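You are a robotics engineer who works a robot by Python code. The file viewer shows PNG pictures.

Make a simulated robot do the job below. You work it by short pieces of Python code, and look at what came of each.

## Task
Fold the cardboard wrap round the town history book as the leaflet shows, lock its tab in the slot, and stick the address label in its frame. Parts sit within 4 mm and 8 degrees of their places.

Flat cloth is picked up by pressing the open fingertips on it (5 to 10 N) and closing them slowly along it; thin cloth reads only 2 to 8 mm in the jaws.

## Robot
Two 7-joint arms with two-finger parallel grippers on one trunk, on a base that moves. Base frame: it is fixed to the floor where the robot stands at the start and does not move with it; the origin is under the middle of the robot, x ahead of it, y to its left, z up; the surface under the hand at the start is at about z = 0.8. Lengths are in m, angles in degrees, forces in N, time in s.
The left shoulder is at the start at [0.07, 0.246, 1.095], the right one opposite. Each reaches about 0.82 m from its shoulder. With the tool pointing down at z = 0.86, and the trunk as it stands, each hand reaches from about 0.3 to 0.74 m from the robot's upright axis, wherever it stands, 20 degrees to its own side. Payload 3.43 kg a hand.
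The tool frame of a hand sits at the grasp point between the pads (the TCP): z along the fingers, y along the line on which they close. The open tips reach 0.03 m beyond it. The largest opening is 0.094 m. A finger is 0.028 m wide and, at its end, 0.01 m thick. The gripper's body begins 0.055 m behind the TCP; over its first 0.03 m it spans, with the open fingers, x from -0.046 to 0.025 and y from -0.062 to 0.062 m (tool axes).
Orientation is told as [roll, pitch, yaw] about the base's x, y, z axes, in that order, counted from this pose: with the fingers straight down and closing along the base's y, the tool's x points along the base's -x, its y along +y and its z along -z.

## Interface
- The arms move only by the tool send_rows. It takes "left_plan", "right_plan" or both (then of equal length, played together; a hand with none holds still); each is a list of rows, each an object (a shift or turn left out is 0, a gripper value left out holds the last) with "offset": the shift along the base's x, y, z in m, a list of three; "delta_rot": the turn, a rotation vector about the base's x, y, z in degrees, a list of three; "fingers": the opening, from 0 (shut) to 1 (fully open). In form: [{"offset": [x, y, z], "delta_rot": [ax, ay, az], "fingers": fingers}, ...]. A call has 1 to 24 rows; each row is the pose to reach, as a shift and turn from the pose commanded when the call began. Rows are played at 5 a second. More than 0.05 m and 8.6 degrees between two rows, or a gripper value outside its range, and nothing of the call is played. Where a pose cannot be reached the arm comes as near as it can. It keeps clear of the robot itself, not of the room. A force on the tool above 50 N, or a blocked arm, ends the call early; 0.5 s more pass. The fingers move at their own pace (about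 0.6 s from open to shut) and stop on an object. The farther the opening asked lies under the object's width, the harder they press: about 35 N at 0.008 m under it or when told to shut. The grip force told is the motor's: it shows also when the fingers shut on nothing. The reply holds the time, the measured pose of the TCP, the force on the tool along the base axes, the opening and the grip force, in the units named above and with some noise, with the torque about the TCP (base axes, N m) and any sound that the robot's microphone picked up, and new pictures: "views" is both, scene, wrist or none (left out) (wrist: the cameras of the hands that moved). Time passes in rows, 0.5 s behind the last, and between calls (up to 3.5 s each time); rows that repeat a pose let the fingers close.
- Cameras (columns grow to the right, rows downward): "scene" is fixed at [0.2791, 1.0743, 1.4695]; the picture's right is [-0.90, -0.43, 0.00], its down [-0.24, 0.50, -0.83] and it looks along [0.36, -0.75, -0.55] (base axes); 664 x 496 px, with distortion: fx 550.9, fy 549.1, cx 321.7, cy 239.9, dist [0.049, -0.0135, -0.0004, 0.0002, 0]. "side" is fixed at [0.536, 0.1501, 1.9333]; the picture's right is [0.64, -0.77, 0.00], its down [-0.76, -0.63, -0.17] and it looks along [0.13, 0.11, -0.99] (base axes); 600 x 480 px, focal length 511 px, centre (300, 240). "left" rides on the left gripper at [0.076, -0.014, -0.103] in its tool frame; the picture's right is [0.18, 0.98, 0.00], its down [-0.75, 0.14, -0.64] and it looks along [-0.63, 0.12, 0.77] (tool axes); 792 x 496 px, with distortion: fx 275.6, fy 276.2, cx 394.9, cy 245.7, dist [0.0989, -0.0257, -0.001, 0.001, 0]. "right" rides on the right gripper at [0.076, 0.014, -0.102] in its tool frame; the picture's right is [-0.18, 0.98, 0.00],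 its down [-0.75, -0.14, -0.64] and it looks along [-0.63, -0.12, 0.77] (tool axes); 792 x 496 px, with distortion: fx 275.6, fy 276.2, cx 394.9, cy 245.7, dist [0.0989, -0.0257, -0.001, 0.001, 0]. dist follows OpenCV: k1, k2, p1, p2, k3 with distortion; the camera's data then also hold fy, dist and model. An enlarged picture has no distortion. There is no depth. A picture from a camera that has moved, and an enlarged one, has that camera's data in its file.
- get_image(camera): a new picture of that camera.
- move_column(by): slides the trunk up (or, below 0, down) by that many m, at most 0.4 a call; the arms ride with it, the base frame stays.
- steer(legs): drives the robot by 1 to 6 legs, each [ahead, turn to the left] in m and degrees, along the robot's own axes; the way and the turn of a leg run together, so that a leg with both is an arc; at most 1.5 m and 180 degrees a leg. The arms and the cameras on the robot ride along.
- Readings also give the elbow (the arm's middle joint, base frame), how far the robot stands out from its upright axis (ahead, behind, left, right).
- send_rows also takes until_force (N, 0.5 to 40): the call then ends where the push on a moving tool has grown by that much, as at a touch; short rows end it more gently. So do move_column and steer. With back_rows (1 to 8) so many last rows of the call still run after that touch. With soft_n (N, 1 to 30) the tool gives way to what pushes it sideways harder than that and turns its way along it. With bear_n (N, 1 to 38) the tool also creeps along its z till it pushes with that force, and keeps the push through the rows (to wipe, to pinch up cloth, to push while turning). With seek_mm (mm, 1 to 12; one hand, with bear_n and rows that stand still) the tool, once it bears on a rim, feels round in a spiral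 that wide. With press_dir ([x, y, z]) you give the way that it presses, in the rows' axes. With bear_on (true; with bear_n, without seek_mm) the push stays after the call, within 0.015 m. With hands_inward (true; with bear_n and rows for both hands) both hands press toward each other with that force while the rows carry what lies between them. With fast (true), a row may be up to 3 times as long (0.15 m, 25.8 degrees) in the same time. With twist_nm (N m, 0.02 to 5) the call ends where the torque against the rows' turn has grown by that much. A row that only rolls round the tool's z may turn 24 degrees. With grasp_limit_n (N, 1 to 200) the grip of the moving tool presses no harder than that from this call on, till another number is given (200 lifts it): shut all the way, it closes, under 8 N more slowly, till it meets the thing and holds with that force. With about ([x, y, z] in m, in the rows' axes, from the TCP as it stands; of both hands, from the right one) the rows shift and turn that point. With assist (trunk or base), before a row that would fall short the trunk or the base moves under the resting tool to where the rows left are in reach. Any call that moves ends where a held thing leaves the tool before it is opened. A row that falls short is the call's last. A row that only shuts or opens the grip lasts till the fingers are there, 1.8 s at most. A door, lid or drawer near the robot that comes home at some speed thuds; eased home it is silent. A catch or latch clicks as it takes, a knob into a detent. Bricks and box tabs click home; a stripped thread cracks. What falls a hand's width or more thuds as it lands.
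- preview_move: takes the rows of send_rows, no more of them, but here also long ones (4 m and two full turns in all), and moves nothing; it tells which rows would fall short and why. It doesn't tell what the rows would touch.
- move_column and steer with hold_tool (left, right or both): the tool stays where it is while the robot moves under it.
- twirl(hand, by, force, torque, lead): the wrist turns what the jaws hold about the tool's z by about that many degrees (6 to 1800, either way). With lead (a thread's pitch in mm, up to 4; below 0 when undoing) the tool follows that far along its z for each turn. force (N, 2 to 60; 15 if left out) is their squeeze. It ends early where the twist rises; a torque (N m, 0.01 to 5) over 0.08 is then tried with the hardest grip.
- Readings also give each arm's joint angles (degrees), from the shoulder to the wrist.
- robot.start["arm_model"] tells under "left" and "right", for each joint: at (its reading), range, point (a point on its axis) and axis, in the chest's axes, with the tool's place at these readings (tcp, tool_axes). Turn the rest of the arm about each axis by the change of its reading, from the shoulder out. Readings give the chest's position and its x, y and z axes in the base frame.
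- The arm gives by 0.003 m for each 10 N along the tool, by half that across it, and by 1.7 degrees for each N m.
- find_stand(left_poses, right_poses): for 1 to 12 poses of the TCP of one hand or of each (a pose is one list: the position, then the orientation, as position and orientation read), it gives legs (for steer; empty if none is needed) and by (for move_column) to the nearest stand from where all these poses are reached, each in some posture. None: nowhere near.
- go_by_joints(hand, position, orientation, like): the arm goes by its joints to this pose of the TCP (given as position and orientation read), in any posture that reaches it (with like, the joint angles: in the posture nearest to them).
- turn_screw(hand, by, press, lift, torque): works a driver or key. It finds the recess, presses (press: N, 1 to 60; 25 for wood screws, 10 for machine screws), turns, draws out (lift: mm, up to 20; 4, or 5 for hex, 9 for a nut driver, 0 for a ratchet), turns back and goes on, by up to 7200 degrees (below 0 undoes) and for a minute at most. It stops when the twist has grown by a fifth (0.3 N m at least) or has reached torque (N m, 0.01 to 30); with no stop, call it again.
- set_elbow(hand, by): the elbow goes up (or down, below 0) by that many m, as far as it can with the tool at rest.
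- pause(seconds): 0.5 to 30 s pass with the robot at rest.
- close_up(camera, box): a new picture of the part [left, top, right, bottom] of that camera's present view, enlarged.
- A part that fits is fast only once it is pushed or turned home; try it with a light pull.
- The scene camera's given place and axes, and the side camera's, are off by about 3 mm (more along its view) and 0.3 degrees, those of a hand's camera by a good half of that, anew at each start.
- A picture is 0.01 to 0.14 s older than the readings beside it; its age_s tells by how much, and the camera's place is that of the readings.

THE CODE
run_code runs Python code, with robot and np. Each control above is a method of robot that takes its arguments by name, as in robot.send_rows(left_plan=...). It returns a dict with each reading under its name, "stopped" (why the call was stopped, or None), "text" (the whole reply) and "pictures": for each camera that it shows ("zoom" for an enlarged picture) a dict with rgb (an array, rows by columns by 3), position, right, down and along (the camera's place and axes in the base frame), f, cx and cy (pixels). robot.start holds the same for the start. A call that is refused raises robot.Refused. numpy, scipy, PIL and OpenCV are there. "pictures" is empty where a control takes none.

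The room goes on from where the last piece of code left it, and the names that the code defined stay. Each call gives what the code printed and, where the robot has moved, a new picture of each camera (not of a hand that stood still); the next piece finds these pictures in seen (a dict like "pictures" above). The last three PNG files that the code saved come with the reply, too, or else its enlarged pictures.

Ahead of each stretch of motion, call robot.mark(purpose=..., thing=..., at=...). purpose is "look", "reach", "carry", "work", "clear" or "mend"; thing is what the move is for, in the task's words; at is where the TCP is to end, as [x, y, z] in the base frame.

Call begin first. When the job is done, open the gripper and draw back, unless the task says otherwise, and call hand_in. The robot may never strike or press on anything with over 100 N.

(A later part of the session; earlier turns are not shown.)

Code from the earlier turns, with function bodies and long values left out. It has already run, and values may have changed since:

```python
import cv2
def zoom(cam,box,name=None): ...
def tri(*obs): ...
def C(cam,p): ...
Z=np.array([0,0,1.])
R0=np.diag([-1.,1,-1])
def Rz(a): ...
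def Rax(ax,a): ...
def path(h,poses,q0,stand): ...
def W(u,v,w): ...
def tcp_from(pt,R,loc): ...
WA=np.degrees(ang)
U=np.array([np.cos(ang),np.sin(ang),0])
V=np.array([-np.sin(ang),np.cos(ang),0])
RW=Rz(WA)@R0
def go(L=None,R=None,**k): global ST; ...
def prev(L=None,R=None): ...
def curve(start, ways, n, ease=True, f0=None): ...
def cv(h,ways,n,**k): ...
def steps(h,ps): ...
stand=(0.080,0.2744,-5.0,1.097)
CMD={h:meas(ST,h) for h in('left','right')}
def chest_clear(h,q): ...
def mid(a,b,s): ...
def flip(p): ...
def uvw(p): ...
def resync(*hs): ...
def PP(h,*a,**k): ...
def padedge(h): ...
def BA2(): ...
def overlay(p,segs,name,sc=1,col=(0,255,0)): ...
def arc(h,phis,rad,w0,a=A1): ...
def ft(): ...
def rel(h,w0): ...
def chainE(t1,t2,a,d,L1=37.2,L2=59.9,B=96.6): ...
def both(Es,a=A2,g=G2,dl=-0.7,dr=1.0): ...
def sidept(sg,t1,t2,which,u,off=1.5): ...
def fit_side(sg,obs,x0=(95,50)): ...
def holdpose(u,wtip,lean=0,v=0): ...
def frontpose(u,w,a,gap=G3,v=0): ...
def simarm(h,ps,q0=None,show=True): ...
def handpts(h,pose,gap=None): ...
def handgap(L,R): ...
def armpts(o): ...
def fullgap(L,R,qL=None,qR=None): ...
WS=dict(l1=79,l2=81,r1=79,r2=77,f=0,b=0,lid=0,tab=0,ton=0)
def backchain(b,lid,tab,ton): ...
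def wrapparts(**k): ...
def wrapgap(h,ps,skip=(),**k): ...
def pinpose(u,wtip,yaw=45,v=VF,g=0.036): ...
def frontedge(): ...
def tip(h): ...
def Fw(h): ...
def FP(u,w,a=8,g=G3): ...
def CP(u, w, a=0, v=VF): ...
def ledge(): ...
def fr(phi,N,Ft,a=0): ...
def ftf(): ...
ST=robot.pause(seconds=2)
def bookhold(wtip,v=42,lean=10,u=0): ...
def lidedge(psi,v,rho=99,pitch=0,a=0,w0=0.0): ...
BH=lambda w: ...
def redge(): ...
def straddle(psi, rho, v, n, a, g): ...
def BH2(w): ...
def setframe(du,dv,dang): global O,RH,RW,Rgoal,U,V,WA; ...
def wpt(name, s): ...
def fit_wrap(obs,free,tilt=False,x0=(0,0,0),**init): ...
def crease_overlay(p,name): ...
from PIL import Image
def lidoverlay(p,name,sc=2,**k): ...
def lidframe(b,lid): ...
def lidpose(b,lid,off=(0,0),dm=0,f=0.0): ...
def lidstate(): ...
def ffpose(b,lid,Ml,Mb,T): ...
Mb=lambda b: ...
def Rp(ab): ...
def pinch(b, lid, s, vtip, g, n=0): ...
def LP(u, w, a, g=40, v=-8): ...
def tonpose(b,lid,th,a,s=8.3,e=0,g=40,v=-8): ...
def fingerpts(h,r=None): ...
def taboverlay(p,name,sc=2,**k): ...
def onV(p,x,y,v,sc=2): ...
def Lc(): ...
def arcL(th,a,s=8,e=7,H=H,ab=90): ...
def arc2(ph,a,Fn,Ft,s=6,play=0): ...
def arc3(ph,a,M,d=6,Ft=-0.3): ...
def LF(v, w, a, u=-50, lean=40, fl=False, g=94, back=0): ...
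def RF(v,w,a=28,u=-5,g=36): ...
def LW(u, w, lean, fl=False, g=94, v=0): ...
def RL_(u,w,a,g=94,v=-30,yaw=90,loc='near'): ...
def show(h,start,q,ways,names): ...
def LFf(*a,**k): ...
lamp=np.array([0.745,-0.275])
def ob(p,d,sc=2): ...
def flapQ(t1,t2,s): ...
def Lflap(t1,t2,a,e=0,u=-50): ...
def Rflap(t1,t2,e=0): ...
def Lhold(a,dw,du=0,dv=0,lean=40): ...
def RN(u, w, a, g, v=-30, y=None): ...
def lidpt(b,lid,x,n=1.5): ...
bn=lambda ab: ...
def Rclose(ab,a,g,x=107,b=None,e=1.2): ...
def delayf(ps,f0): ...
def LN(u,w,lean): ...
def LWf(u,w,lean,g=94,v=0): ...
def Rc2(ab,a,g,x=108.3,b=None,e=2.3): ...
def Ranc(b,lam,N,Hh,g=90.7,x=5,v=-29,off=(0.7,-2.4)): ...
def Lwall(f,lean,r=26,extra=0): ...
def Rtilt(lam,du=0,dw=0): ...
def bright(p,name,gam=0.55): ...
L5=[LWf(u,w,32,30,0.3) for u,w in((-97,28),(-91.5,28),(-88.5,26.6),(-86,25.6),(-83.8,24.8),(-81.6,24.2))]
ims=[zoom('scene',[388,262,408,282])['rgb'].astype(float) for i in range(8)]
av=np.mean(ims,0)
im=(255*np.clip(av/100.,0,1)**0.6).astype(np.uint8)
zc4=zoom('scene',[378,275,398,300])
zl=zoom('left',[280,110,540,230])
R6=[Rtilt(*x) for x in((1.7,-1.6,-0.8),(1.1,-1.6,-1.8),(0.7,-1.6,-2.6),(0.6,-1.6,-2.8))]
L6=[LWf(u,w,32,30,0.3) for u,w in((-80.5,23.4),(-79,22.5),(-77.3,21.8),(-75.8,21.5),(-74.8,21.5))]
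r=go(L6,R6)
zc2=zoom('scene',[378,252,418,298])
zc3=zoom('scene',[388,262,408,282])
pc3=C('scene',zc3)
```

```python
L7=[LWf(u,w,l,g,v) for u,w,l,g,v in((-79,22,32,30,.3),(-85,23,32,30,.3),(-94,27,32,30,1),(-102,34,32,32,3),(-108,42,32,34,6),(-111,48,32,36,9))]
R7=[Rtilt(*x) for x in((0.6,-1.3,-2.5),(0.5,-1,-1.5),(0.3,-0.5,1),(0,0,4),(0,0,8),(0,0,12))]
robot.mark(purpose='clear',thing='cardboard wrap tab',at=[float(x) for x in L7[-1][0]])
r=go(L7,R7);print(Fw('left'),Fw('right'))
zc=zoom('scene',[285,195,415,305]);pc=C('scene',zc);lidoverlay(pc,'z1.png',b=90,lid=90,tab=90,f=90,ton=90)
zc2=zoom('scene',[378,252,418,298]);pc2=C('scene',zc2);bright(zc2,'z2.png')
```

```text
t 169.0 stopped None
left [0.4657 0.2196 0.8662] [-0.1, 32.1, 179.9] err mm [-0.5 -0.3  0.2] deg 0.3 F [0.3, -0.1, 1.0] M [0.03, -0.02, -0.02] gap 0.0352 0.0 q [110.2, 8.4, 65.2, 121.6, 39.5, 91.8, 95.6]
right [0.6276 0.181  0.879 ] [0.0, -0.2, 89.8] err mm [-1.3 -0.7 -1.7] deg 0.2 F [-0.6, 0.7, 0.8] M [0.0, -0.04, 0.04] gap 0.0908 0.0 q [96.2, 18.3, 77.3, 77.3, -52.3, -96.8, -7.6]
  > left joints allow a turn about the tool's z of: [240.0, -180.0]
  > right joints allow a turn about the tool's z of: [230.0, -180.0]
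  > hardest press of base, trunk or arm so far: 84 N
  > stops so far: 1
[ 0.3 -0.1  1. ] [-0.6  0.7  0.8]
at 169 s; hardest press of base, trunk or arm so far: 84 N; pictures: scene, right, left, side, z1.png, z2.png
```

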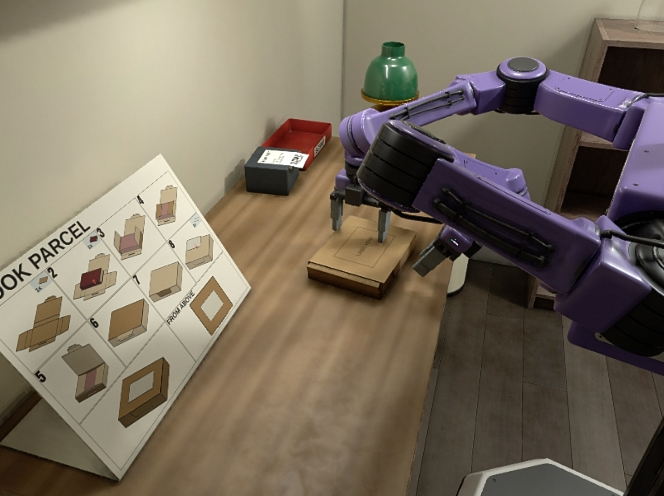

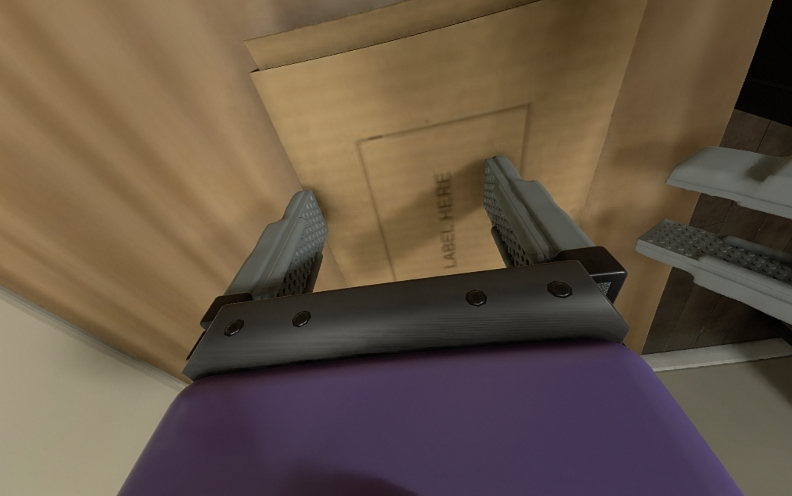

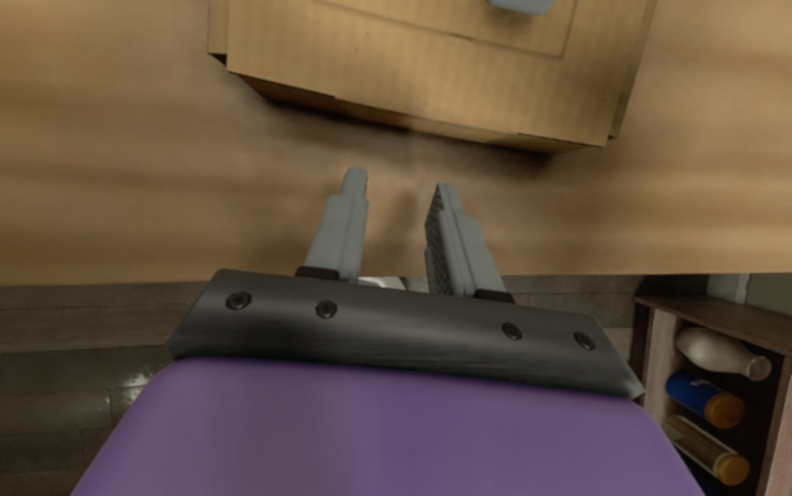

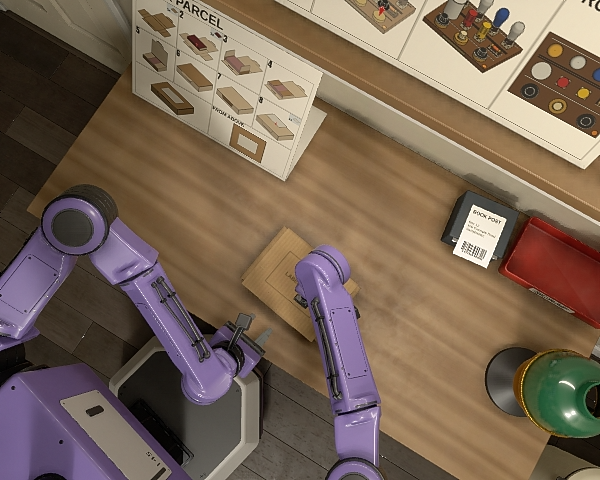

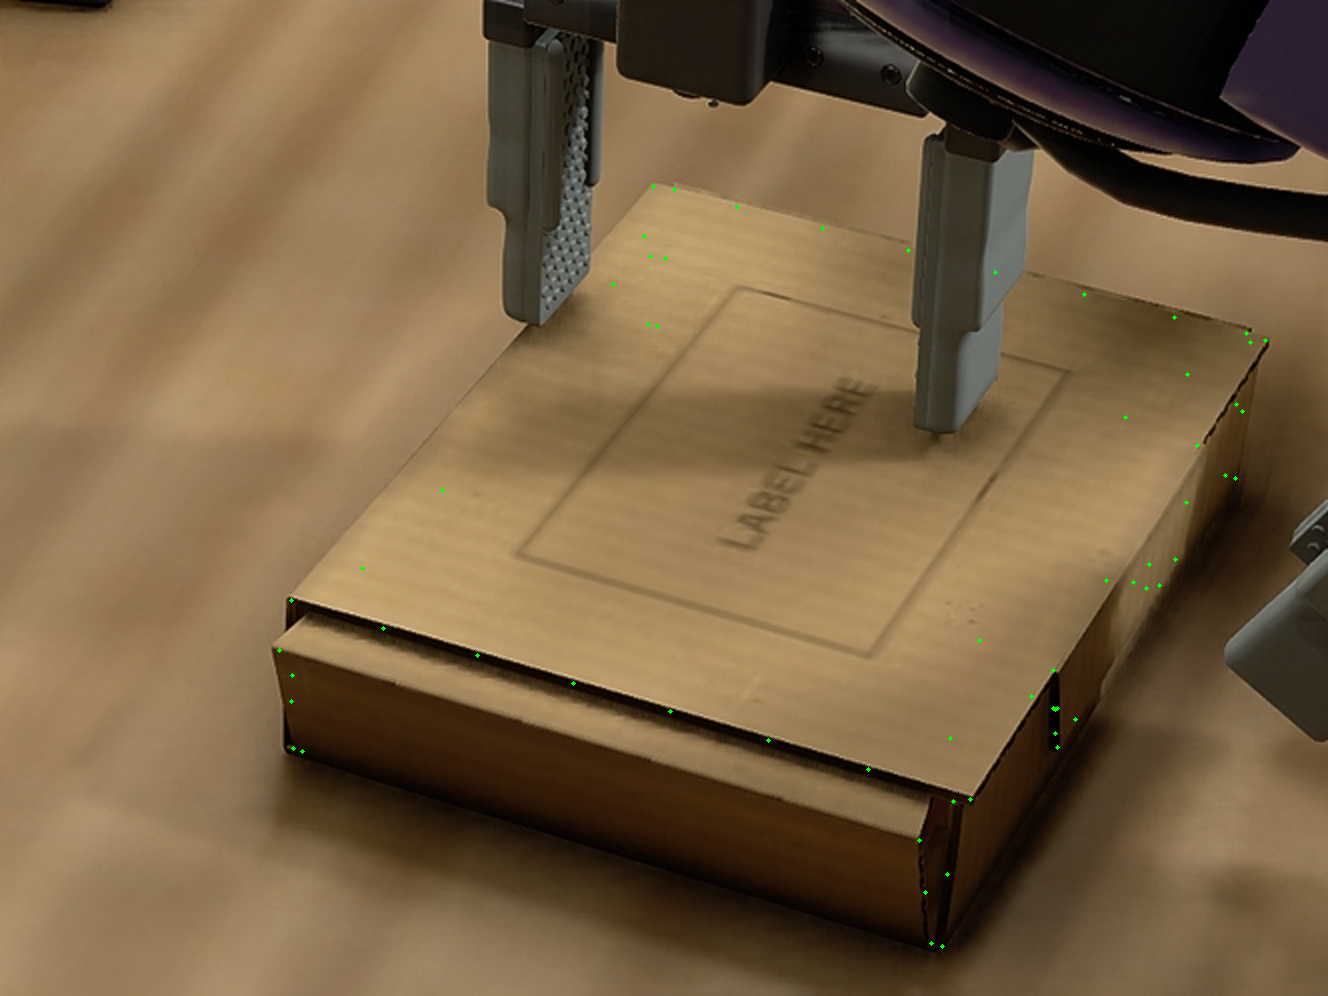

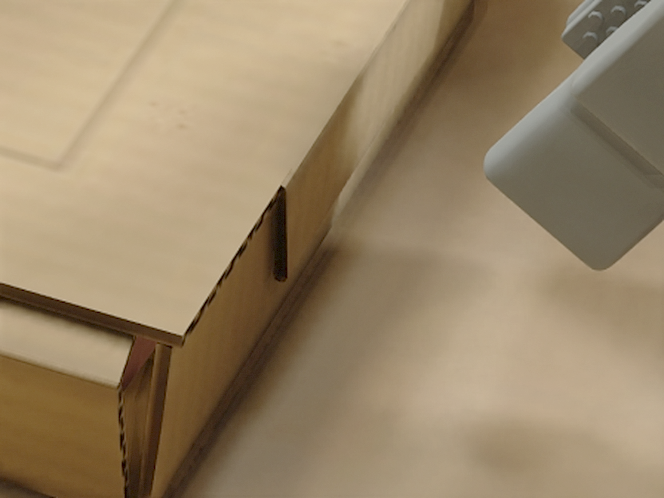

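```python
zs=zoom('side',[435,180,525,275],'z1.png');psl=C('side',zs)
zc=zoom('scene',[238,135,318,200],'z2.png');pcl=C('scene',zc)
zs2=zoom('side',[225,205,375,350]);ps=C('side',zs2)
obs=ob(pc,dict(b_hinge_L=(290,600),b_end_L=(972,800),b_end_R=(1268,343),b_tab0_L=(1055,673),b_root_L=(287,747),b_hinge_R=(655,185),l_mid_B=(275,649),l_mid_F=(917,838),f_root_L=(940,948),f_top_L=(957,803),b_tab_L=(1056,747),r_mid_F=(1249,330)))
x,s=fit_wrap(obs,['b','lid','tab','l1','r1','f'],l2=106,r2=102,b=90,lid=90,tab=90,f=89,ton=90)
setframe(x[0],x[1],x[2]);WS.update({k:float(v) for k,v in s.items()});lidoverlay(ps,'z3.png')
```

```text
du,dv,yaw,roll,pitch,dz [ 0.4  0.2 -0.1  0.  -0.   0. ] {'b': 91.4, 'lid': 88.6, 'tab': 91.4, 'l1': 72.6, 'r1': 75.5, 'f': 87.7} res [ 1  1 -1  1  0 -1  0  0  2  0  0  1  1  0 -1  0 -1 -1  0  0  0  0  0  0]
at 169 s; hardest press of base, trunk or arm so far: 84 N; pictures: z1.png, z2.png, z3.png
```

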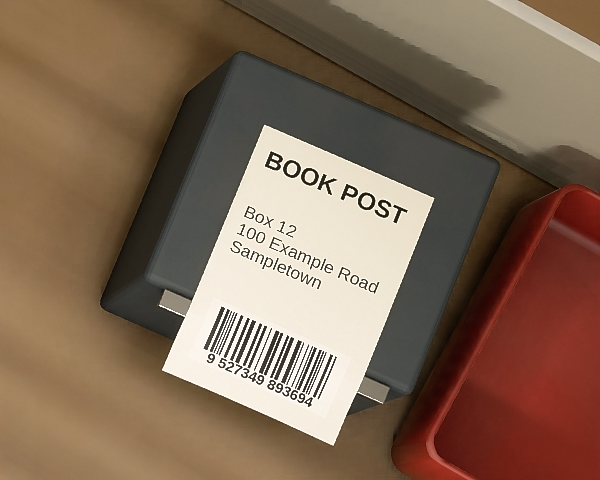

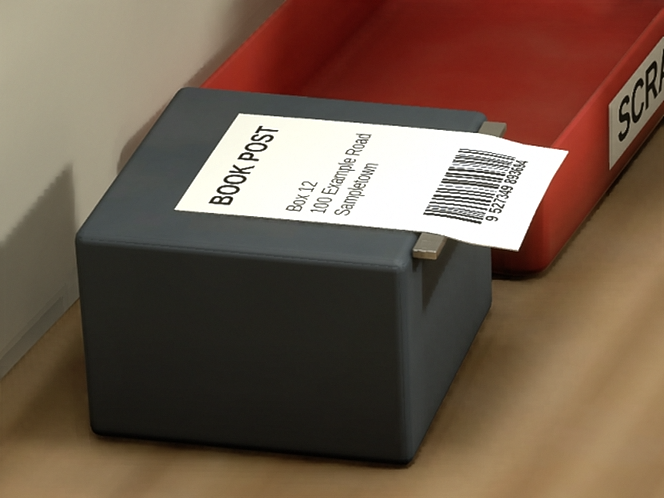

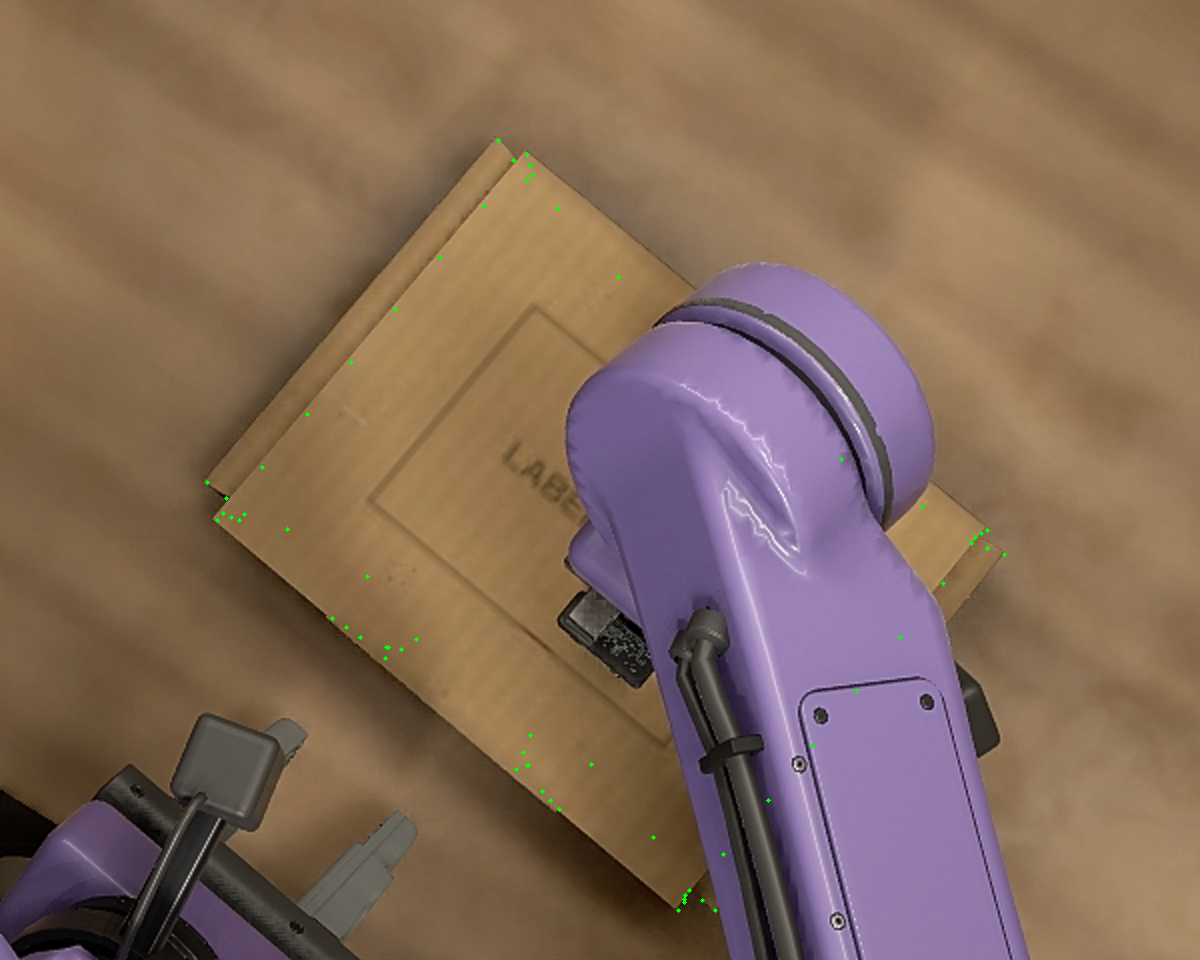

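```python
def Lside(v,w,u=0,a=25,lean=32):
    R_=Rax(V,-lean)@Rax(U,-a)@RW;return flip((tcp_from(W(u,v,w),R_,[0,-0.010,0.03]),R_,0.0))
def Rsd(v,w,u=0,a=25,f=0.8):
    R_=Rax(U,a)@Rz(90)@RW;return (tcp_from(W(u,-v,w),R_,[-0.014,0,0.03]),R_,f)
eL=Lside(118,29);eR=Rsd(118,31)
Ls=cv('left',[(W(-118,70,88),mid(CMD['left'][1],eL[1],0.4),0.2),(W(-50,138,75),mid(CMD['left'][1],eL[1],0.9),0.0),eL],10)
pR,RR=CMD['right']
Rs=cv('right',[(pR+Z*0.012-V*0.02,RR,0.95),(W(5,-125,85),mid(RR,eR[1],0.6),0.85),eR],10)
push=[112,107,102.5,98.5,95.5,93.5]
Ls+=[Lside(v+0.5,w) for v,w in zip(push,(28,27.5,27.5,27.7,27.8,27.8))];Rs+=[Rsd(v-0.8,w) for v,w in zip(push,(30.5,30.3,30.5,30.8,31,31))]
print(steps('left',Ls),steps('right',Rs));fullgap(Ls,Rs);wrapgap('left',Ls[:11]);wrapgap('right',Rs[:11]);wrapgap('left',Ls[10:],skip=('lwall','lflap','book'));wrapgap('right',Rs[10:],skip=('rwall','rflap','book'));prev(Ls,Rs)
# label corners
LC={}
for n,a,b in(('farL',(263.5,125),(175.5,209)),('farR',(434,198),(239.5,113)),('nearL',(162,370),(519,250)),('nearR',(333,445),(569,150)),('barL0',(165,291),(421,234)),('barL1',(159,305),(437,251)),('barR1',(384,403),(506,122))):
    LC[n]=tri((psl,)+a,(pcl,)+b);print(n,LC[n])
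```

```text
(np.float64(0.0274), np.float64(3.5)) (np.float64(0.0201), np.float64(3.3))
left chest 0.053 err 0.0002 [103.  49.  58. 120.  39.  43.  79.] elbow [0.4  0.7  1.13] wrist [0.5  0.41 0.99]
right chest 0.063 err 0.0001 [ 84.  45.  86.  91. -52. -79. -32.] elbow [ 0.33 -0.18  1.07] wrist [0.6  0.01 1.02]
gap [74, 87, 102, 120, 150, 181, 205, 220, 228, 231, 219, 209, 200, 192, 186, 182]
left ta28 li27 li26 li19 li13 li12 lw13 lw9 lw8 lw8 lw3
right li15 li19 li17 li16 li16 li17 rw16 rw10 rw10 rw11 rw5
left li15 li11 li7 li3 li1 li0
right li16 li12 li8 li4 li1 li0
every row is in reach
farL (array([0.9629, 0.032 , 0.8765]), [0.0, 0.0])
farR (array([ 0.9827, -0.0415,  0.8764]), [0.0, 0.0])
nearL (array([0.8533, 0.0025, 0.8726]), [0.0002, 0.0002])
nearR (array([ 0.8726, -0.0705,  0.8732]), [0.0002, 0.0002])
barL0 (array([0.8778, 0.0224, 0.8817]), [0.0002, 0.0002])
barL1 (array([0.8735, 0.0201, 0.8757]), [0.0002, 0.0002])
barR1 (array([ 0.8992, -0.076 ,  0.8758]), [0.0002, 0.0002])
at 169 s; hardest press of base, trunk or arm so far: 84 N; pictures: scene, side
```

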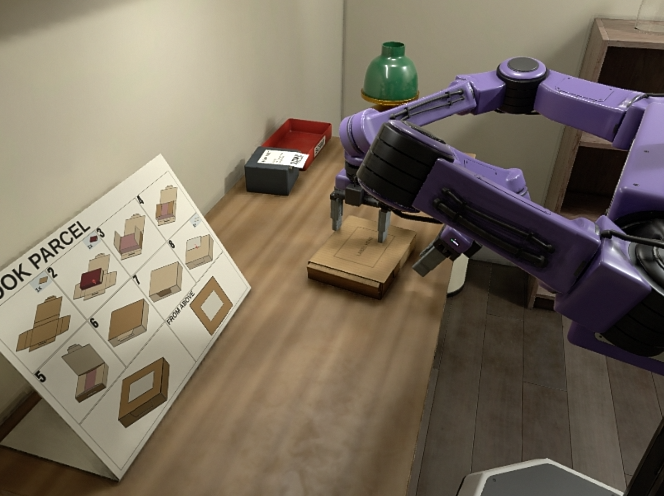

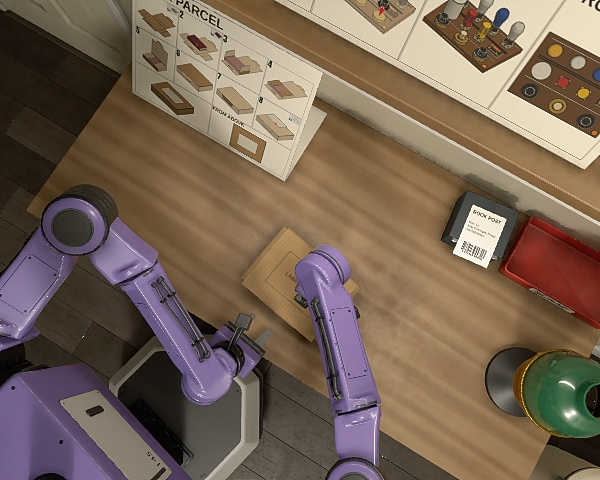

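```python
robot.mark(purpose='work',thing='cardboard wrap side walls',at=[float(x) for x in Ls[-1][0]])
r=go(Ls,Rs);print(Fw('left'),Fw('right'))
zs2=zoom('side',[225,205,375,350]);ps=C('side',zs2);lidoverlay(ps,'z1.png',l1=90,l2=90,r1=90,r2=90)
zc=zoom('scene',[285,195,415,305]);pc=C('scene',zc);lidoverlay(pc,'z2.png',l1=90,l2=90,r1=90,r2=90)
print([[uvw(q).tolist() for q in f] for f in fingerpts('right')]);print([[uvw(q).tolist() for q in f] for f in fingerpts('left')])
```

```text
t 172.7 stopped None
left [0.5935 0.3278 0.8481] [24.7, 32.2, 179.9] err mm [-0.4  1.5  0.8] deg 0.5 F [0.8, 2.5, 0.0] M [0.09, -0.04, 0.01] gap 0.0003 25.1 q [103.1, 49.0, 58.3, 121.0, 38.8, 44.4, 79.4]
right [0.6066 0.0891 0.8512] [-0.2, -24.9, 89.8] err mm [ 2.  -3.3 -1.1] deg 0.2 F [0.7, -3.7, 0.9] M [-0.09, 0.03, 0.06] gap 0.0757 0.1 q [85.1, 45.6, 85.2, 90.7, -51.0, -78.3, -32.9]
  > left joints allow a turn about the tool's z of: [310.0, -150.0]
  > right joints allow a turn about the tool's z of: [280.0, -150.0]
  > hardest press of base, trunk or arm so far: 84 N
  > stops so far: 1
[0.8 2.5 0. ] [ 0.7 -3.7  0.9]
[[[-35.8, -96.1, 29.8], [-45.8, -96.1, 29.7], [-35.7, -121.5, 18.0], [-45.7, -121.5, 17.9]], [[39.9, -96.0, 30.0], [49.9, -96.0, 30.0], [40.0, -121.4, 18.2], [50.0, -121.4, 18.2]]]
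[[[-9.9, 104.6, 17.6], [-12.1, 95.5, 21.2], [13.8, 104.7, 32.6], [11.6, 95.6, 36.1]], [[-9.8, 104.9, 17.5], [-7.7, 114.0, 14.0], [13.9, 105.0, 32.4], [16.0, 114.1, 28.9]]]
at 173 s; hardest press of base, trunk or arm so far: 84 N; pictures: scene, right, left, side, z1.png, z2.png
```

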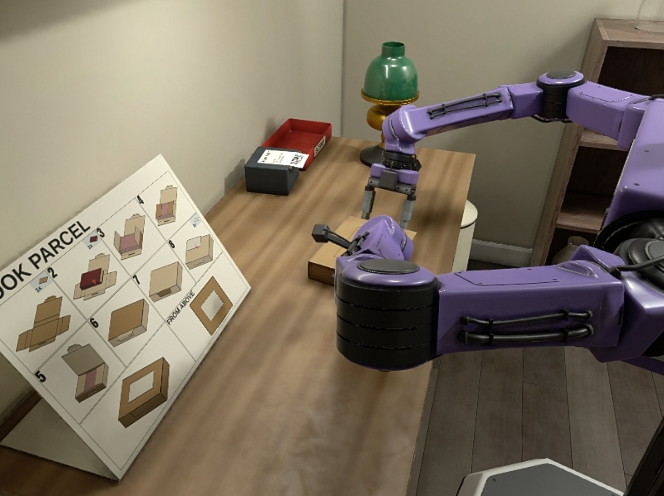

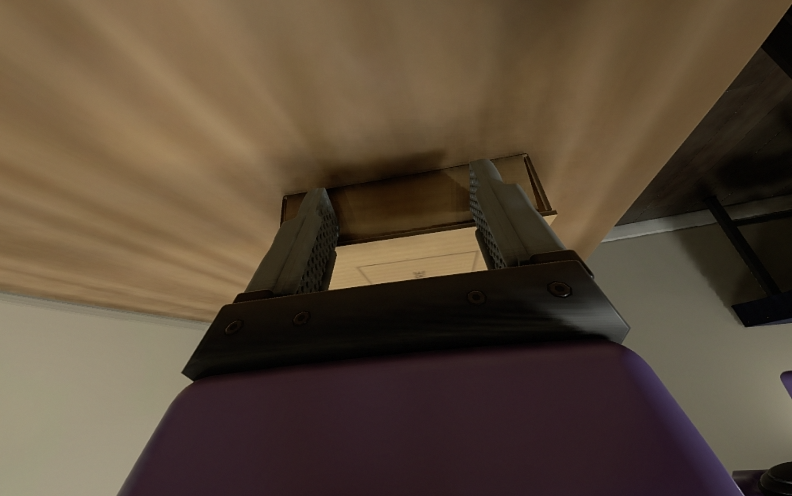

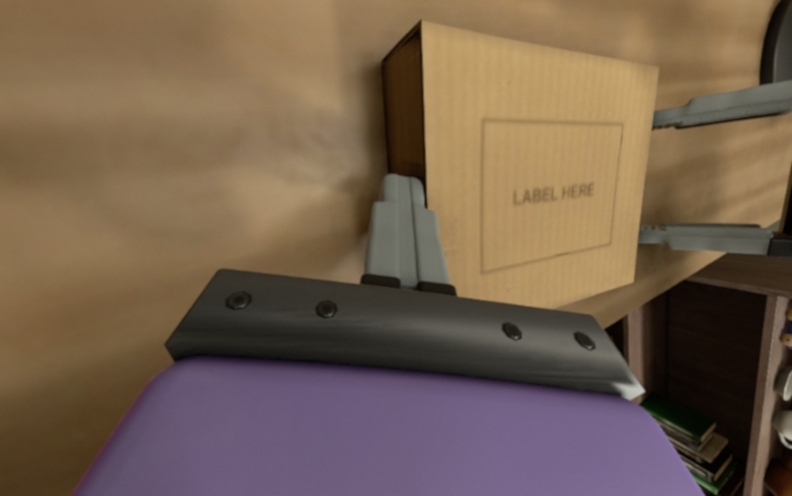

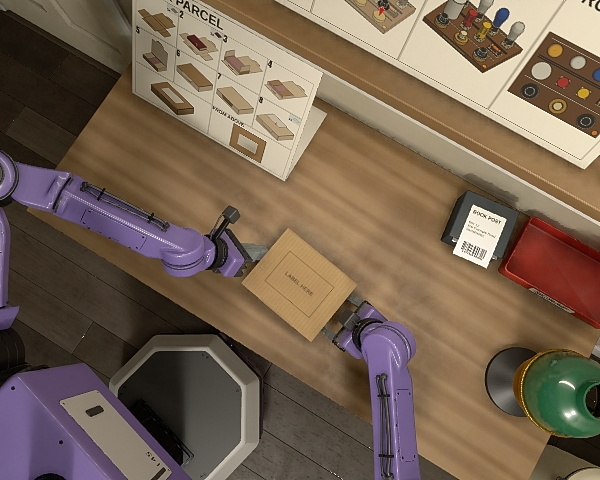

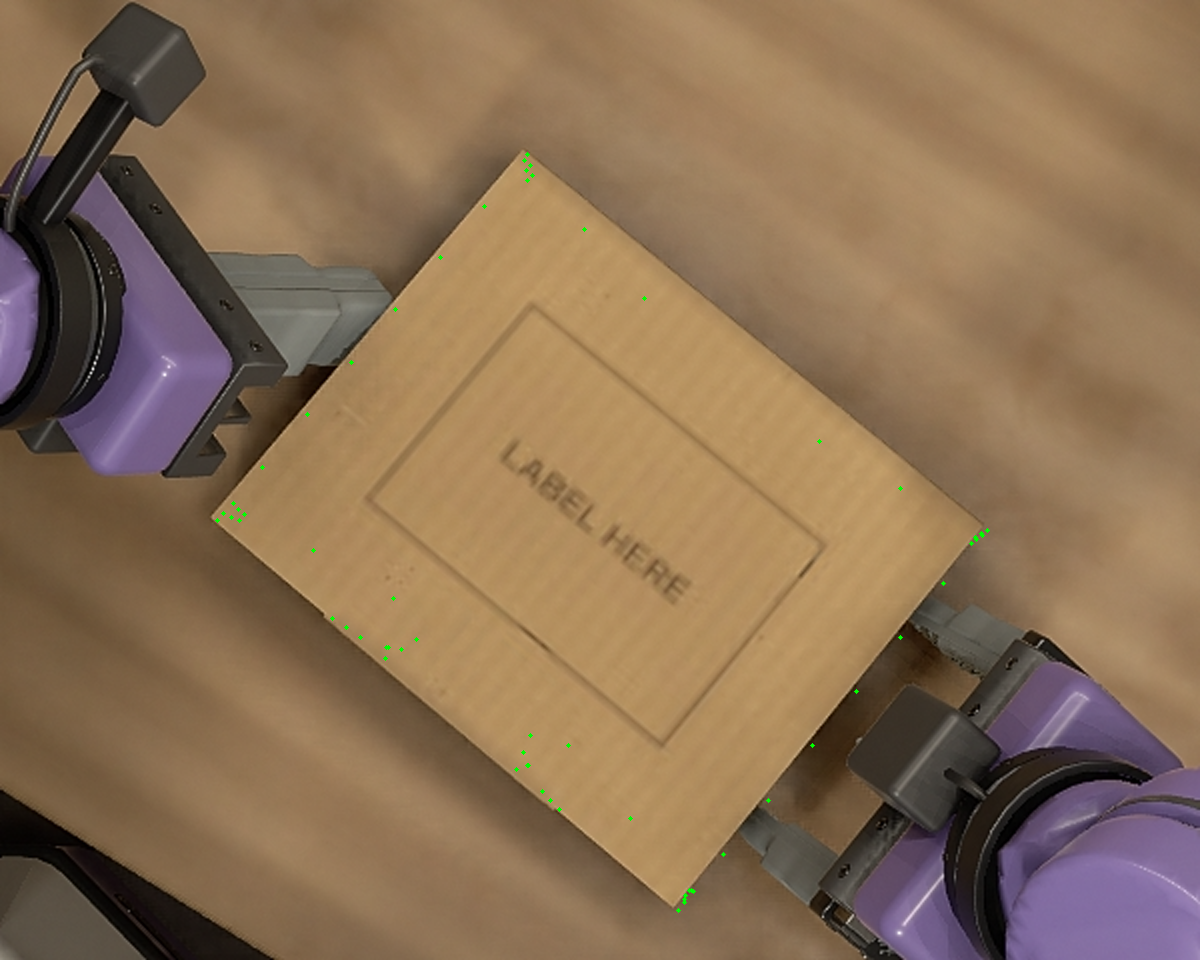

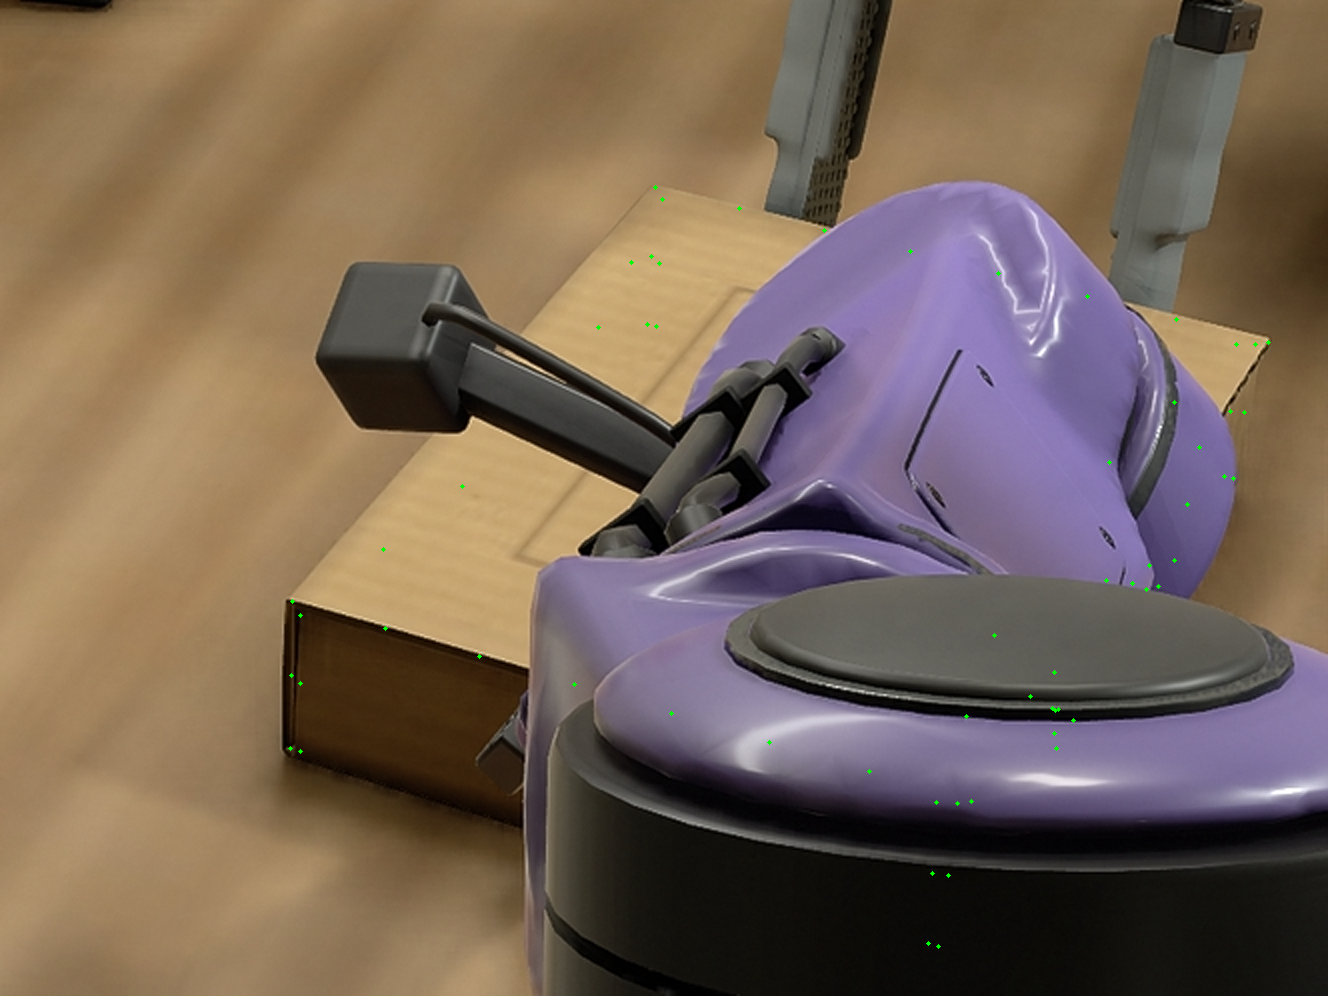

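```python
P={k:v[0] for k,v in LC.items()}
nm=(P['nearL']+P['nearR'])/2;fm=(P['farL']+P['farR'])/2;dl=fm-nm;LYAW=np.degrees(np.arctan2(dl[1],dl[0]));dl=np.array([np.cos(np.radians(LYAW)),np.sin(np.radians(LYAW)),0]);nl=np.cross(Z,dl)
print(nm,LYAW,np.linalg.norm(fm-nm),np.linalg.norm(P['farL']-P['farR']))
def Rlab(yaw,pitch): return Rz(yaw)@Rax([0,1,0],-(90-pitch))@Rz(90)@R0
def labpose(s,dz,pitch,g,lat=0):
    # fingertips s mm into the label from its near end
    R_=Rlab(LYAW,pitch);return (tcp_from(np.array([nm[0],nm[1],0.8748])+(dl*s+Z*dz+nl*lat)/1000,R_,[0,0,0.03]),R_,g/94)
print(np.round(Rlab(LYAW,5),2))
pR,RR=CMD['right'];eR=labpose(-22,3,5,26)
Rs=cv('right',[(pR-V*0.012+Z*0.006,RR,0.8),(W(50,-175,90),mid(RR,eR[1],0.42),0.5),(eR[0]-dl*0.045+Z*0.018,mid(RR,eR[1],0.9),0.3),eR],16)
def Lpress(u,v,w,g=36,lean=0):
    R_=Rax(V,-lean)@Rz(90)@RW;return (tcp_from(W(u,v,w),R_,[0,0,0.03]),R_,g/94)
pL,RL=CMD['left'];eL=Lpress(0,115,105)
Ls=cv('left',[(pL+V*0.012+Z*0.006,RL,0.0),(W(-8,135,100),mid(RL,eL[1],0.45),0.2),eL],16)
print(steps('left',Ls),steps('right',Rs));qL,qR=fullgap(Ls,Rs);wrapgap('right',Rs,l1=90,l2=90,r1=90,r2=90);wrapgap('left',Ls,l1=90,l2=90,r1=90,r2=90)
o=simarm('right',Rs)
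print('lamp',min(min(np.linalg.norm(handpts('right',p)[:,:2]-lamp,axis=1).min(),np.linalg.norm(armpts(x)[:,:2]-lamp,axis=1).min()-0.06)-0.08 for p,x in zip(Rs,o)),'low',min(handpts('right',p)[:,2].min() for p in Rs))
print('leaflet: left max x',max(handpts('left',p)[handpts('left',p)[:,1]>0.36][:,0].max() for p in Ls))
def placepose(u,v,w,pitch,g=0,yaw=0):
    R_=Rlab(WA+90+yaw,pitch);return (tcp_from(W(u,v,w),R_,[0,0,0.03]),R_,g/94)
show('right',eR,qR,[labpose(18,0,5,0),labpose(50,75,30,0),placepose(0,-40,120,25),placepose(0,-40,56,20),placepose(0,-75,60,20)],['grasp','peeled','over','down','out'])
prev(Ls,Rs)
```

```text
[ 0.8629 -0.034   0.8729] 14.89069805514513 0.11375110399166156 0.07617515903601806
[[ 0.26 -0.08  0.96]
 [-0.97 -0.02  0.26]
 [-0.   -1.   -0.09]]
(np.float64(0.0153), np.float64(6.3)) (np.float64(0.026), np.float64(6.0))
left chest 0.063 err 0.0001 [122.  23.  54.  93.  97.  82. -55.] elbow [0.42 0.59 1.23] wrist [0.61 0.33 1.13]
right chest 0.073 err 0.0002 [  47.   38.  128.   67. -163.    1.  -51.] elbow [ 0.3  -0.15  0.95] wrist [ 0.63 -0.1   0.9 ]
gap [209, 220, 227, 232, 236, 242, 250, 261, 266, 273, 280, 285, 287, 281, 273, 270]
right rw9 li20 li28 li34 li39 li46 li55 li68 ba86 ba107 li121 li133 li140 li142 ba135 ba132
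left li8 li10 li14 li18 li23 li28 li33 li38 li42 li46 li50 li53 li56 li59 li61 li62
right chest 0.073 err 0.0002 [  47.   38.  128.   67. -163.    1.  -51.] elbow [ 0.3  -0.15  0.95] wrist [ 0.63 -0.1   0.9 ]
lamp 0.02198595746470923 low 0.8234441668518627
leaflet: left max x 0.6683847802827297
   grasp [  56.   31.  120.   52. -163.    7.  -50.] chest 0.07 err 0.0001 elbow [ 0.34 -0.12  0.96] wrist [ 0.67 -0.09  0.89]
   peeled [ 106.   12.   21.   40. -157.   20.   25.] chest 0.057 err 0.0001 elbow [ 0.4  -0.05  1.15] wrist [ 0.73 -0.07  1.06]
   over [ 123.   27.   25.   90. -163.   65.  -51.] chest 0.061 err 0.0002 elbow [ 0.35 -0.12  1.22] wrist [ 0.6  -0.03  1.01]
   down [ 109.   29.   30.   83. -163.   67.  -59.] chest 0.071 err 0.0001 elbow [ 0.37 -0.13  1.16] wrist [ 0.6  -0.04  0.93]
   out [ 111.   29.   24.   82. -163.   73.  -63.] chest 0.075 err 0.0002 elbow [ 0.37 -0.13  1.17] wrist [ 0.6  -0.07  0.94]
every row is in reach
at 173 s; hardest press of base, trunk or arm so far: 84 N; pictures: scene, side
```

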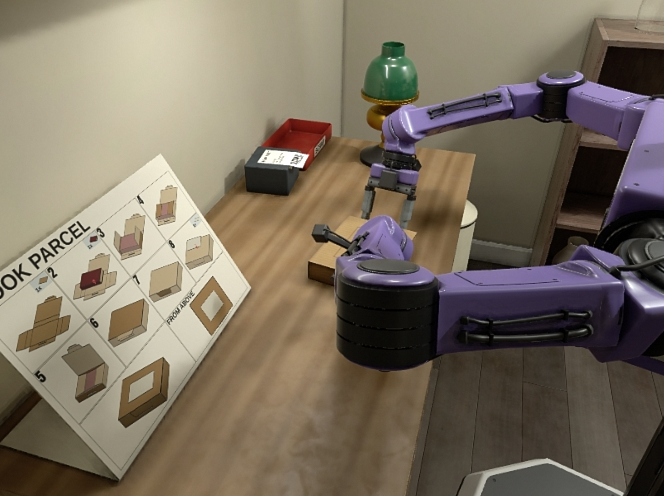

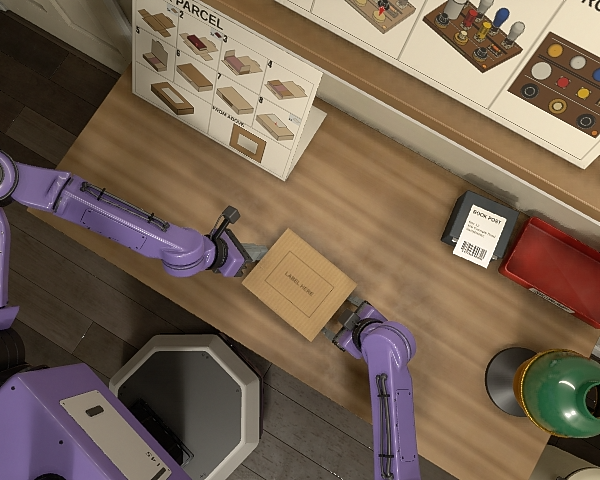

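```python
def Rlab2(yaw,pitch,roll=0): return Rlab(yaw,pitch)@Rz(roll)
def viaw(wr,yaw,pitch,roll=0,f=None):
    R_=Rlab2(yaw,pitch,roll);return (np.array(wr)+R_[:,2]*0.18,R_,f)
def trace(h,ps_,q0,every=3):
    o=path(h,[p[:2] for p in ps_],q0,stand);qs=np.array([q0]+[x[0] for x in o])
    print('   max step',np.abs(np.diff(qs,axis=0)).max(0).round(0),'min|J6|',np.abs(qs[:,5]).min().round(0),'chest',min(chest_clear(h,x[0]) for x in o),'err',round(max(x[1] for x in o),4),'end',np.round(qs[-1]),'elbow',np.round(o[-1][2][3],2))
    return o
q0=ST['right_joint angles']
for nm_,vias,pg in(('A',[viaw((0.60,-0.02,1.04),60,50),viaw((0.61,-0.06,0.99),55,20),viaw((0.625,-0.09,0.92),35,6)],5),
                   ('B',[viaw((0.60,-0.02,1.04),60,55),viaw((0.62,-0.07,1.0),45,35)],20),
                   ('C',[viaw((0.60,-0.02,1.04),60,55)],35)):
    eR=labpose(-22,3,pg,26)
    Rs=cv('right',[(pR-V*0.012+Z*0.006,RR,0.8)]+vias+[eR],20);print(nm_,steps('right',Rs));o=trace('right',Rs,q0)
    G=curve(eR,[labpose(18,0,pg,0)],4);o=trace('right',G,o[-1][0])
    Pl=curve(G[-1],[labpose(50,75,pg+3,0)],10);o=trace('right',Pl,o[-1][0])
    Cc=curve(Pl[-1],[placepose(0,-40,120,22)],16);o=trace('right',Cc,o[-1][0])
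    Dn=curve(Cc[-1],[placepose(0,-40,56,20)],6);o=trace('right',Dn,o[-1][0])
```

```text
A (np.float64(0.0366), np.float64(7.7))
   max step [ 6.  4.  7.  5.  6.  8. 10.] min|J6| 1.0 chest 0.072 err 0.0001 end [  46.   37.  131.   67.  -54.   -1. -160.] elbow [ 0.3  -0.15  0.94]
   max step [1. 3. 3. 4. 1. 3. 2.] min|J6| 1.0 chest 0.062 err 0.0001 end [  48.   25.  141.   52.  -56.  -10. -166.] elbow [ 0.34 -0.1   0.93]
   max step [3. 1. 5. 1. 1. 1. 3.] min|J6| 4.0 chest 0.063 err 0.0001 end [  72.   30.  105.   49.  -52.   -4. -142.] elbow [ 0.37 -0.12  1.02]
   max step [2. 3. 3. 6. 2. 5. 1.] min|J6| 4.0 chest 0.076 err 0.0001 end [  61.   47.  114.   89.  -26.  -71. -145.] elbow [ 0.31 -0.19  1.  ]
   max step [2. 1. 0. 1. 0. 0. 2.] min|J6| 71.0 chest 0.08 err 0.0002 end [  54.   44.  114.   83.  -25.  -71. -155.] elbow [ 0.3  -0.18  0.97]
B (np.float64(0.0254), np.float64(6.8))
   max step [ 3.  2.  4.  4. 14.  7. 12.] min|J6| 15.0 chest 0.083 err 0.0002 end [  64.   44.  108.   70. -121.  -15.  -67.] elbow [ 0.32 -0.17  1.  ]
   max step [2. 2. 4. 4. 9. 2. 8.] min|J6| 9.0 chest 0.078 err 0.0002 end [ 73.  35.  95.  55. -99.  -9. -85.] elbow [ 0.36 -0.14  1.02]
   max step [1. 1. 1. 1. 2. 2. 1.] min|J6| 9.0 chest 0.073 err 0.0002 end [ 80.  29.  99.  46. -85. -24. -93.] elbow [ 0.38 -0.11  1.06]
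   max step [3. 4. 3. 6. 5. 4. 6.] min|J6| 24.0 chest 0.076 err 0.0001 end [  57.   46.  120.   89.  -29.  -74. -142.] elbow [ 0.3  -0.18  0.99]
   max step [1. 1. 0. 1. 0. 0. 2.] min|J6| 73.0 chest 0.078 err 0.0002 end [  50.   43.  120.   83.  -29.  -73. -152.] elbow [ 0.3  -0.17  0.96]
C (np.float64(0.0338), np.float64(6.3))
   max step [1. 3. 1. 6. 5. 5. 8.] min|J6| 35.0 chest 0.083 err 0.0002 end [ 75.  41.  99.  65. -97. -35. -74.] elbow [ 0.34 -0.16  1.04]
   max step [0. 3. 1. 5. 2. 0. 4.] min|J6| 35.0 chest 0.074 err 0.0 end [ 76.  30. 102.  48. -89. -35. -86.] elbow [ 0.38 -0.12  1.04]
   max step [1. 2. 1. 4. 1. 2. 2.] min|J6| 35.0 chest 0.059 err 0.0001 end [ 85.  16. 107.  25. -79. -48. -95.] elbow [ 0.41 -0.06  1.08]
   max step [ 3.  6.  2. 11.  4.  3.  5.] min|J6| 48.0 chest 0.066 err 0.0002 end [  54.   44.  125.   89.  -32.  -76. -140.] elbow [ 0.3  -0.18  0.98]
   max step [1. 1. 0. 1. 0. 0. 2.] min|J6| 75.0 chest 0.076 err 0.0002 end [  47.   41.  125.   83.  -32.  -75. -150.] elbow [ 0.29 -0.17  0.95]
at 173 s; hardest press of base, trunk or arm so far: 84 N; pictures: none, as the robot has not moved
```

```python
PG=23;H0=np.array([nm[0],nm[1],0.8767])+dl*0.024
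def lab2(back,g,off=(0,0,0),pitch=None):
    R_=Rlab(LYAW,PG if pitch is None else pitch);return (tcp_from(H0-R_[:,2]*back/1000+np.array(off)/1000,R_,[0,0,0.03]),R_,g/94)
eR=lab2(44,36)
Rs=cv('right',[(pR-V*0.012+Z*0.006,RR,0.8),viaw((0.60,-0.02,1.04),60,55,f=0.6),viaw((0.62,-0.07,1.0),42,36,f=0.45),eR],17)
Ls=cv('left',[(pL+V*0.012+Z*0.006,RL,0.0),(W(-8,135,100),mid(RL,eL[1],0.45),0.2),eL],17)
print(steps('right',Rs));o=trace('right',Rs,q0);wrapgap('right',Rs,l1=90,l2=90,r1=90,r2=90)
print('lamp',min(min(np.linalg.norm(handpts('right',p)[:,:2]-lamp,axis=1).min(),np.linalg.norm(armpts(x)[:,:2]-lamp,axis=1).min()-0.06)-0.08 for p,x in zip(Rs,o)),'low',min(handpts('right',p)[:,2].min() for p in Rs))
prev(Ls,Rs)
```

```text
(np.float64(0.0316), np.float64(7.9))
   max step [ 3.  2.  2.  4. 11.  8. 11.] min|J6| 20.0 chest 0.084 err 0.0002 end [  70.   44.  103.   69. -113.  -20.  -69.] elbow [ 0.33 -0.17  1.02]
right li6 li10 li17 li23 li28 li32 li35 li38 li41 li43 ba52 ba73 ba100 ba116 ba125 ba137 ba142
lamp 0.02463294058262437 low 0.8264593453541894
every row is in reach
at 173 s; hardest press of base, trunk or arm so far: 84 N; pictures: scene, side
```

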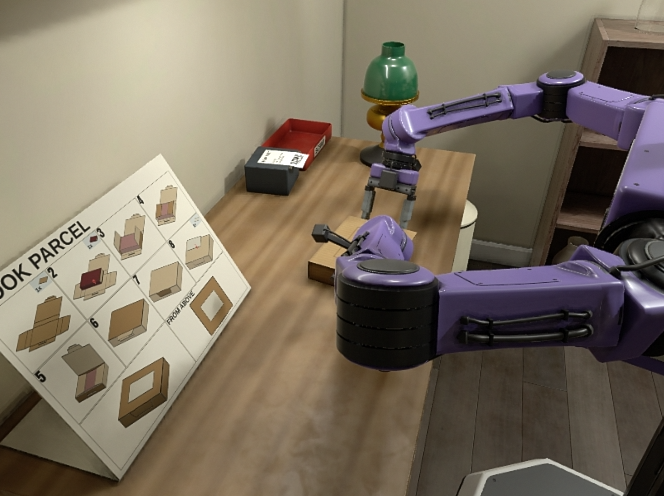

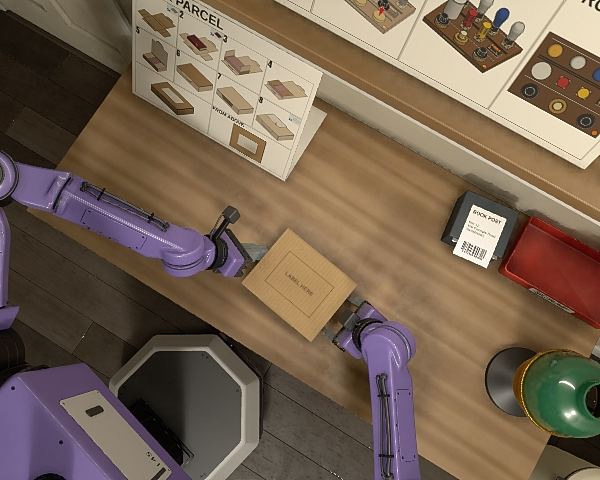

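```python
r0=(pR-V*0.007,RR,0.8);l0=(pL+V*0.007,RL,0.0)
Rs=[r0]+curve(r0,[(pR-V*0.018+Z*0.008,RR,0.8),viaw((0.60,-0.02,1.04),60,55,f=0.6),viaw((0.62,-0.07,1.0),42,36,f=0.45),eR],17,f0=0.8)
Ls=[l0]+curve(l0,[(pL+V*0.016+Z*0.008,RL,0.0),(W(-8,135,100),mid(RL,eL[1],0.45),0.2),eL],17,f0=0.0)
print(steps('right',Rs),steps('left',Ls));o=trace('right',Rs,q0)
robot.mark(purpose='reach',thing='address label',at=[float(x) for x in Rs[-1][0]])
r=go(Ls,Rs)
zs2=zoom('side',[225,205,375,350]);ps=C('side',zs2);lidoverlay(ps,'z1.png',l1=90,l2=90,r1=90,r2=90)
zc=zoom('scene',[285,195,415,305]);pc=C('scene',zc);lidoverlay(pc,'z2.png',l1=90,l2=90,r1=90,r2=90)
zl=zoom('scene',[262,135,342,200]);pcl=C('scene',zl);taboverlay(pcl,'z3.png')
```

```text
(np.float64(0.0319), np.float64(7.9)) (np.float64(0.0143), np.float64(5.9))
   max step [ 3.  2.  2.  4. 11.  8. 11.] min|J6| 20.0 chest 0.084 err 0.0002 end [  70.   44.  103.   69. -113.  -20.  -69.] elbow [ 0.33 -0.17  1.02]
t 177.2 stopped None
left [0.6044 0.3268 0.9356] [0.0, 0.2, 89.4] err mm [-1.7  1.3  0.6] deg 0.3 F [-0.6, 0.5, -0.6] M [0.05, -0.02, -0.03] gap 0.036 0.0 q [121.4, 24.3, 54.9, 93.1, 95.3, 83.0, -54.8]
right [ 0.8198 -0.045   0.9056] [-67.1, 0.3, 105.2] err mm [-0.5  0.3 -0. ] deg 0.4 F [-0.5, 0.5, 0.1] M [-0.02, 0.03, -0.02] gap 0.0363 0.1 q [67.9, 43.4, 105.8, 69.2, -112.1, -20.6, -71.7]
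  > left joints allow a turn about the tool's z of: [110.0, -230.0]
  > right joints allow a turn about the tool's z of: [260.0, -170.0]
  > hardest press of base, trunk or arm so far: 84 N
  > stops so far: 1
at 177 s; hardest press of base, trunk or arm so far: 84 N; pictures: scene, right, left, side, z1.png, z2.png, z3.png
```

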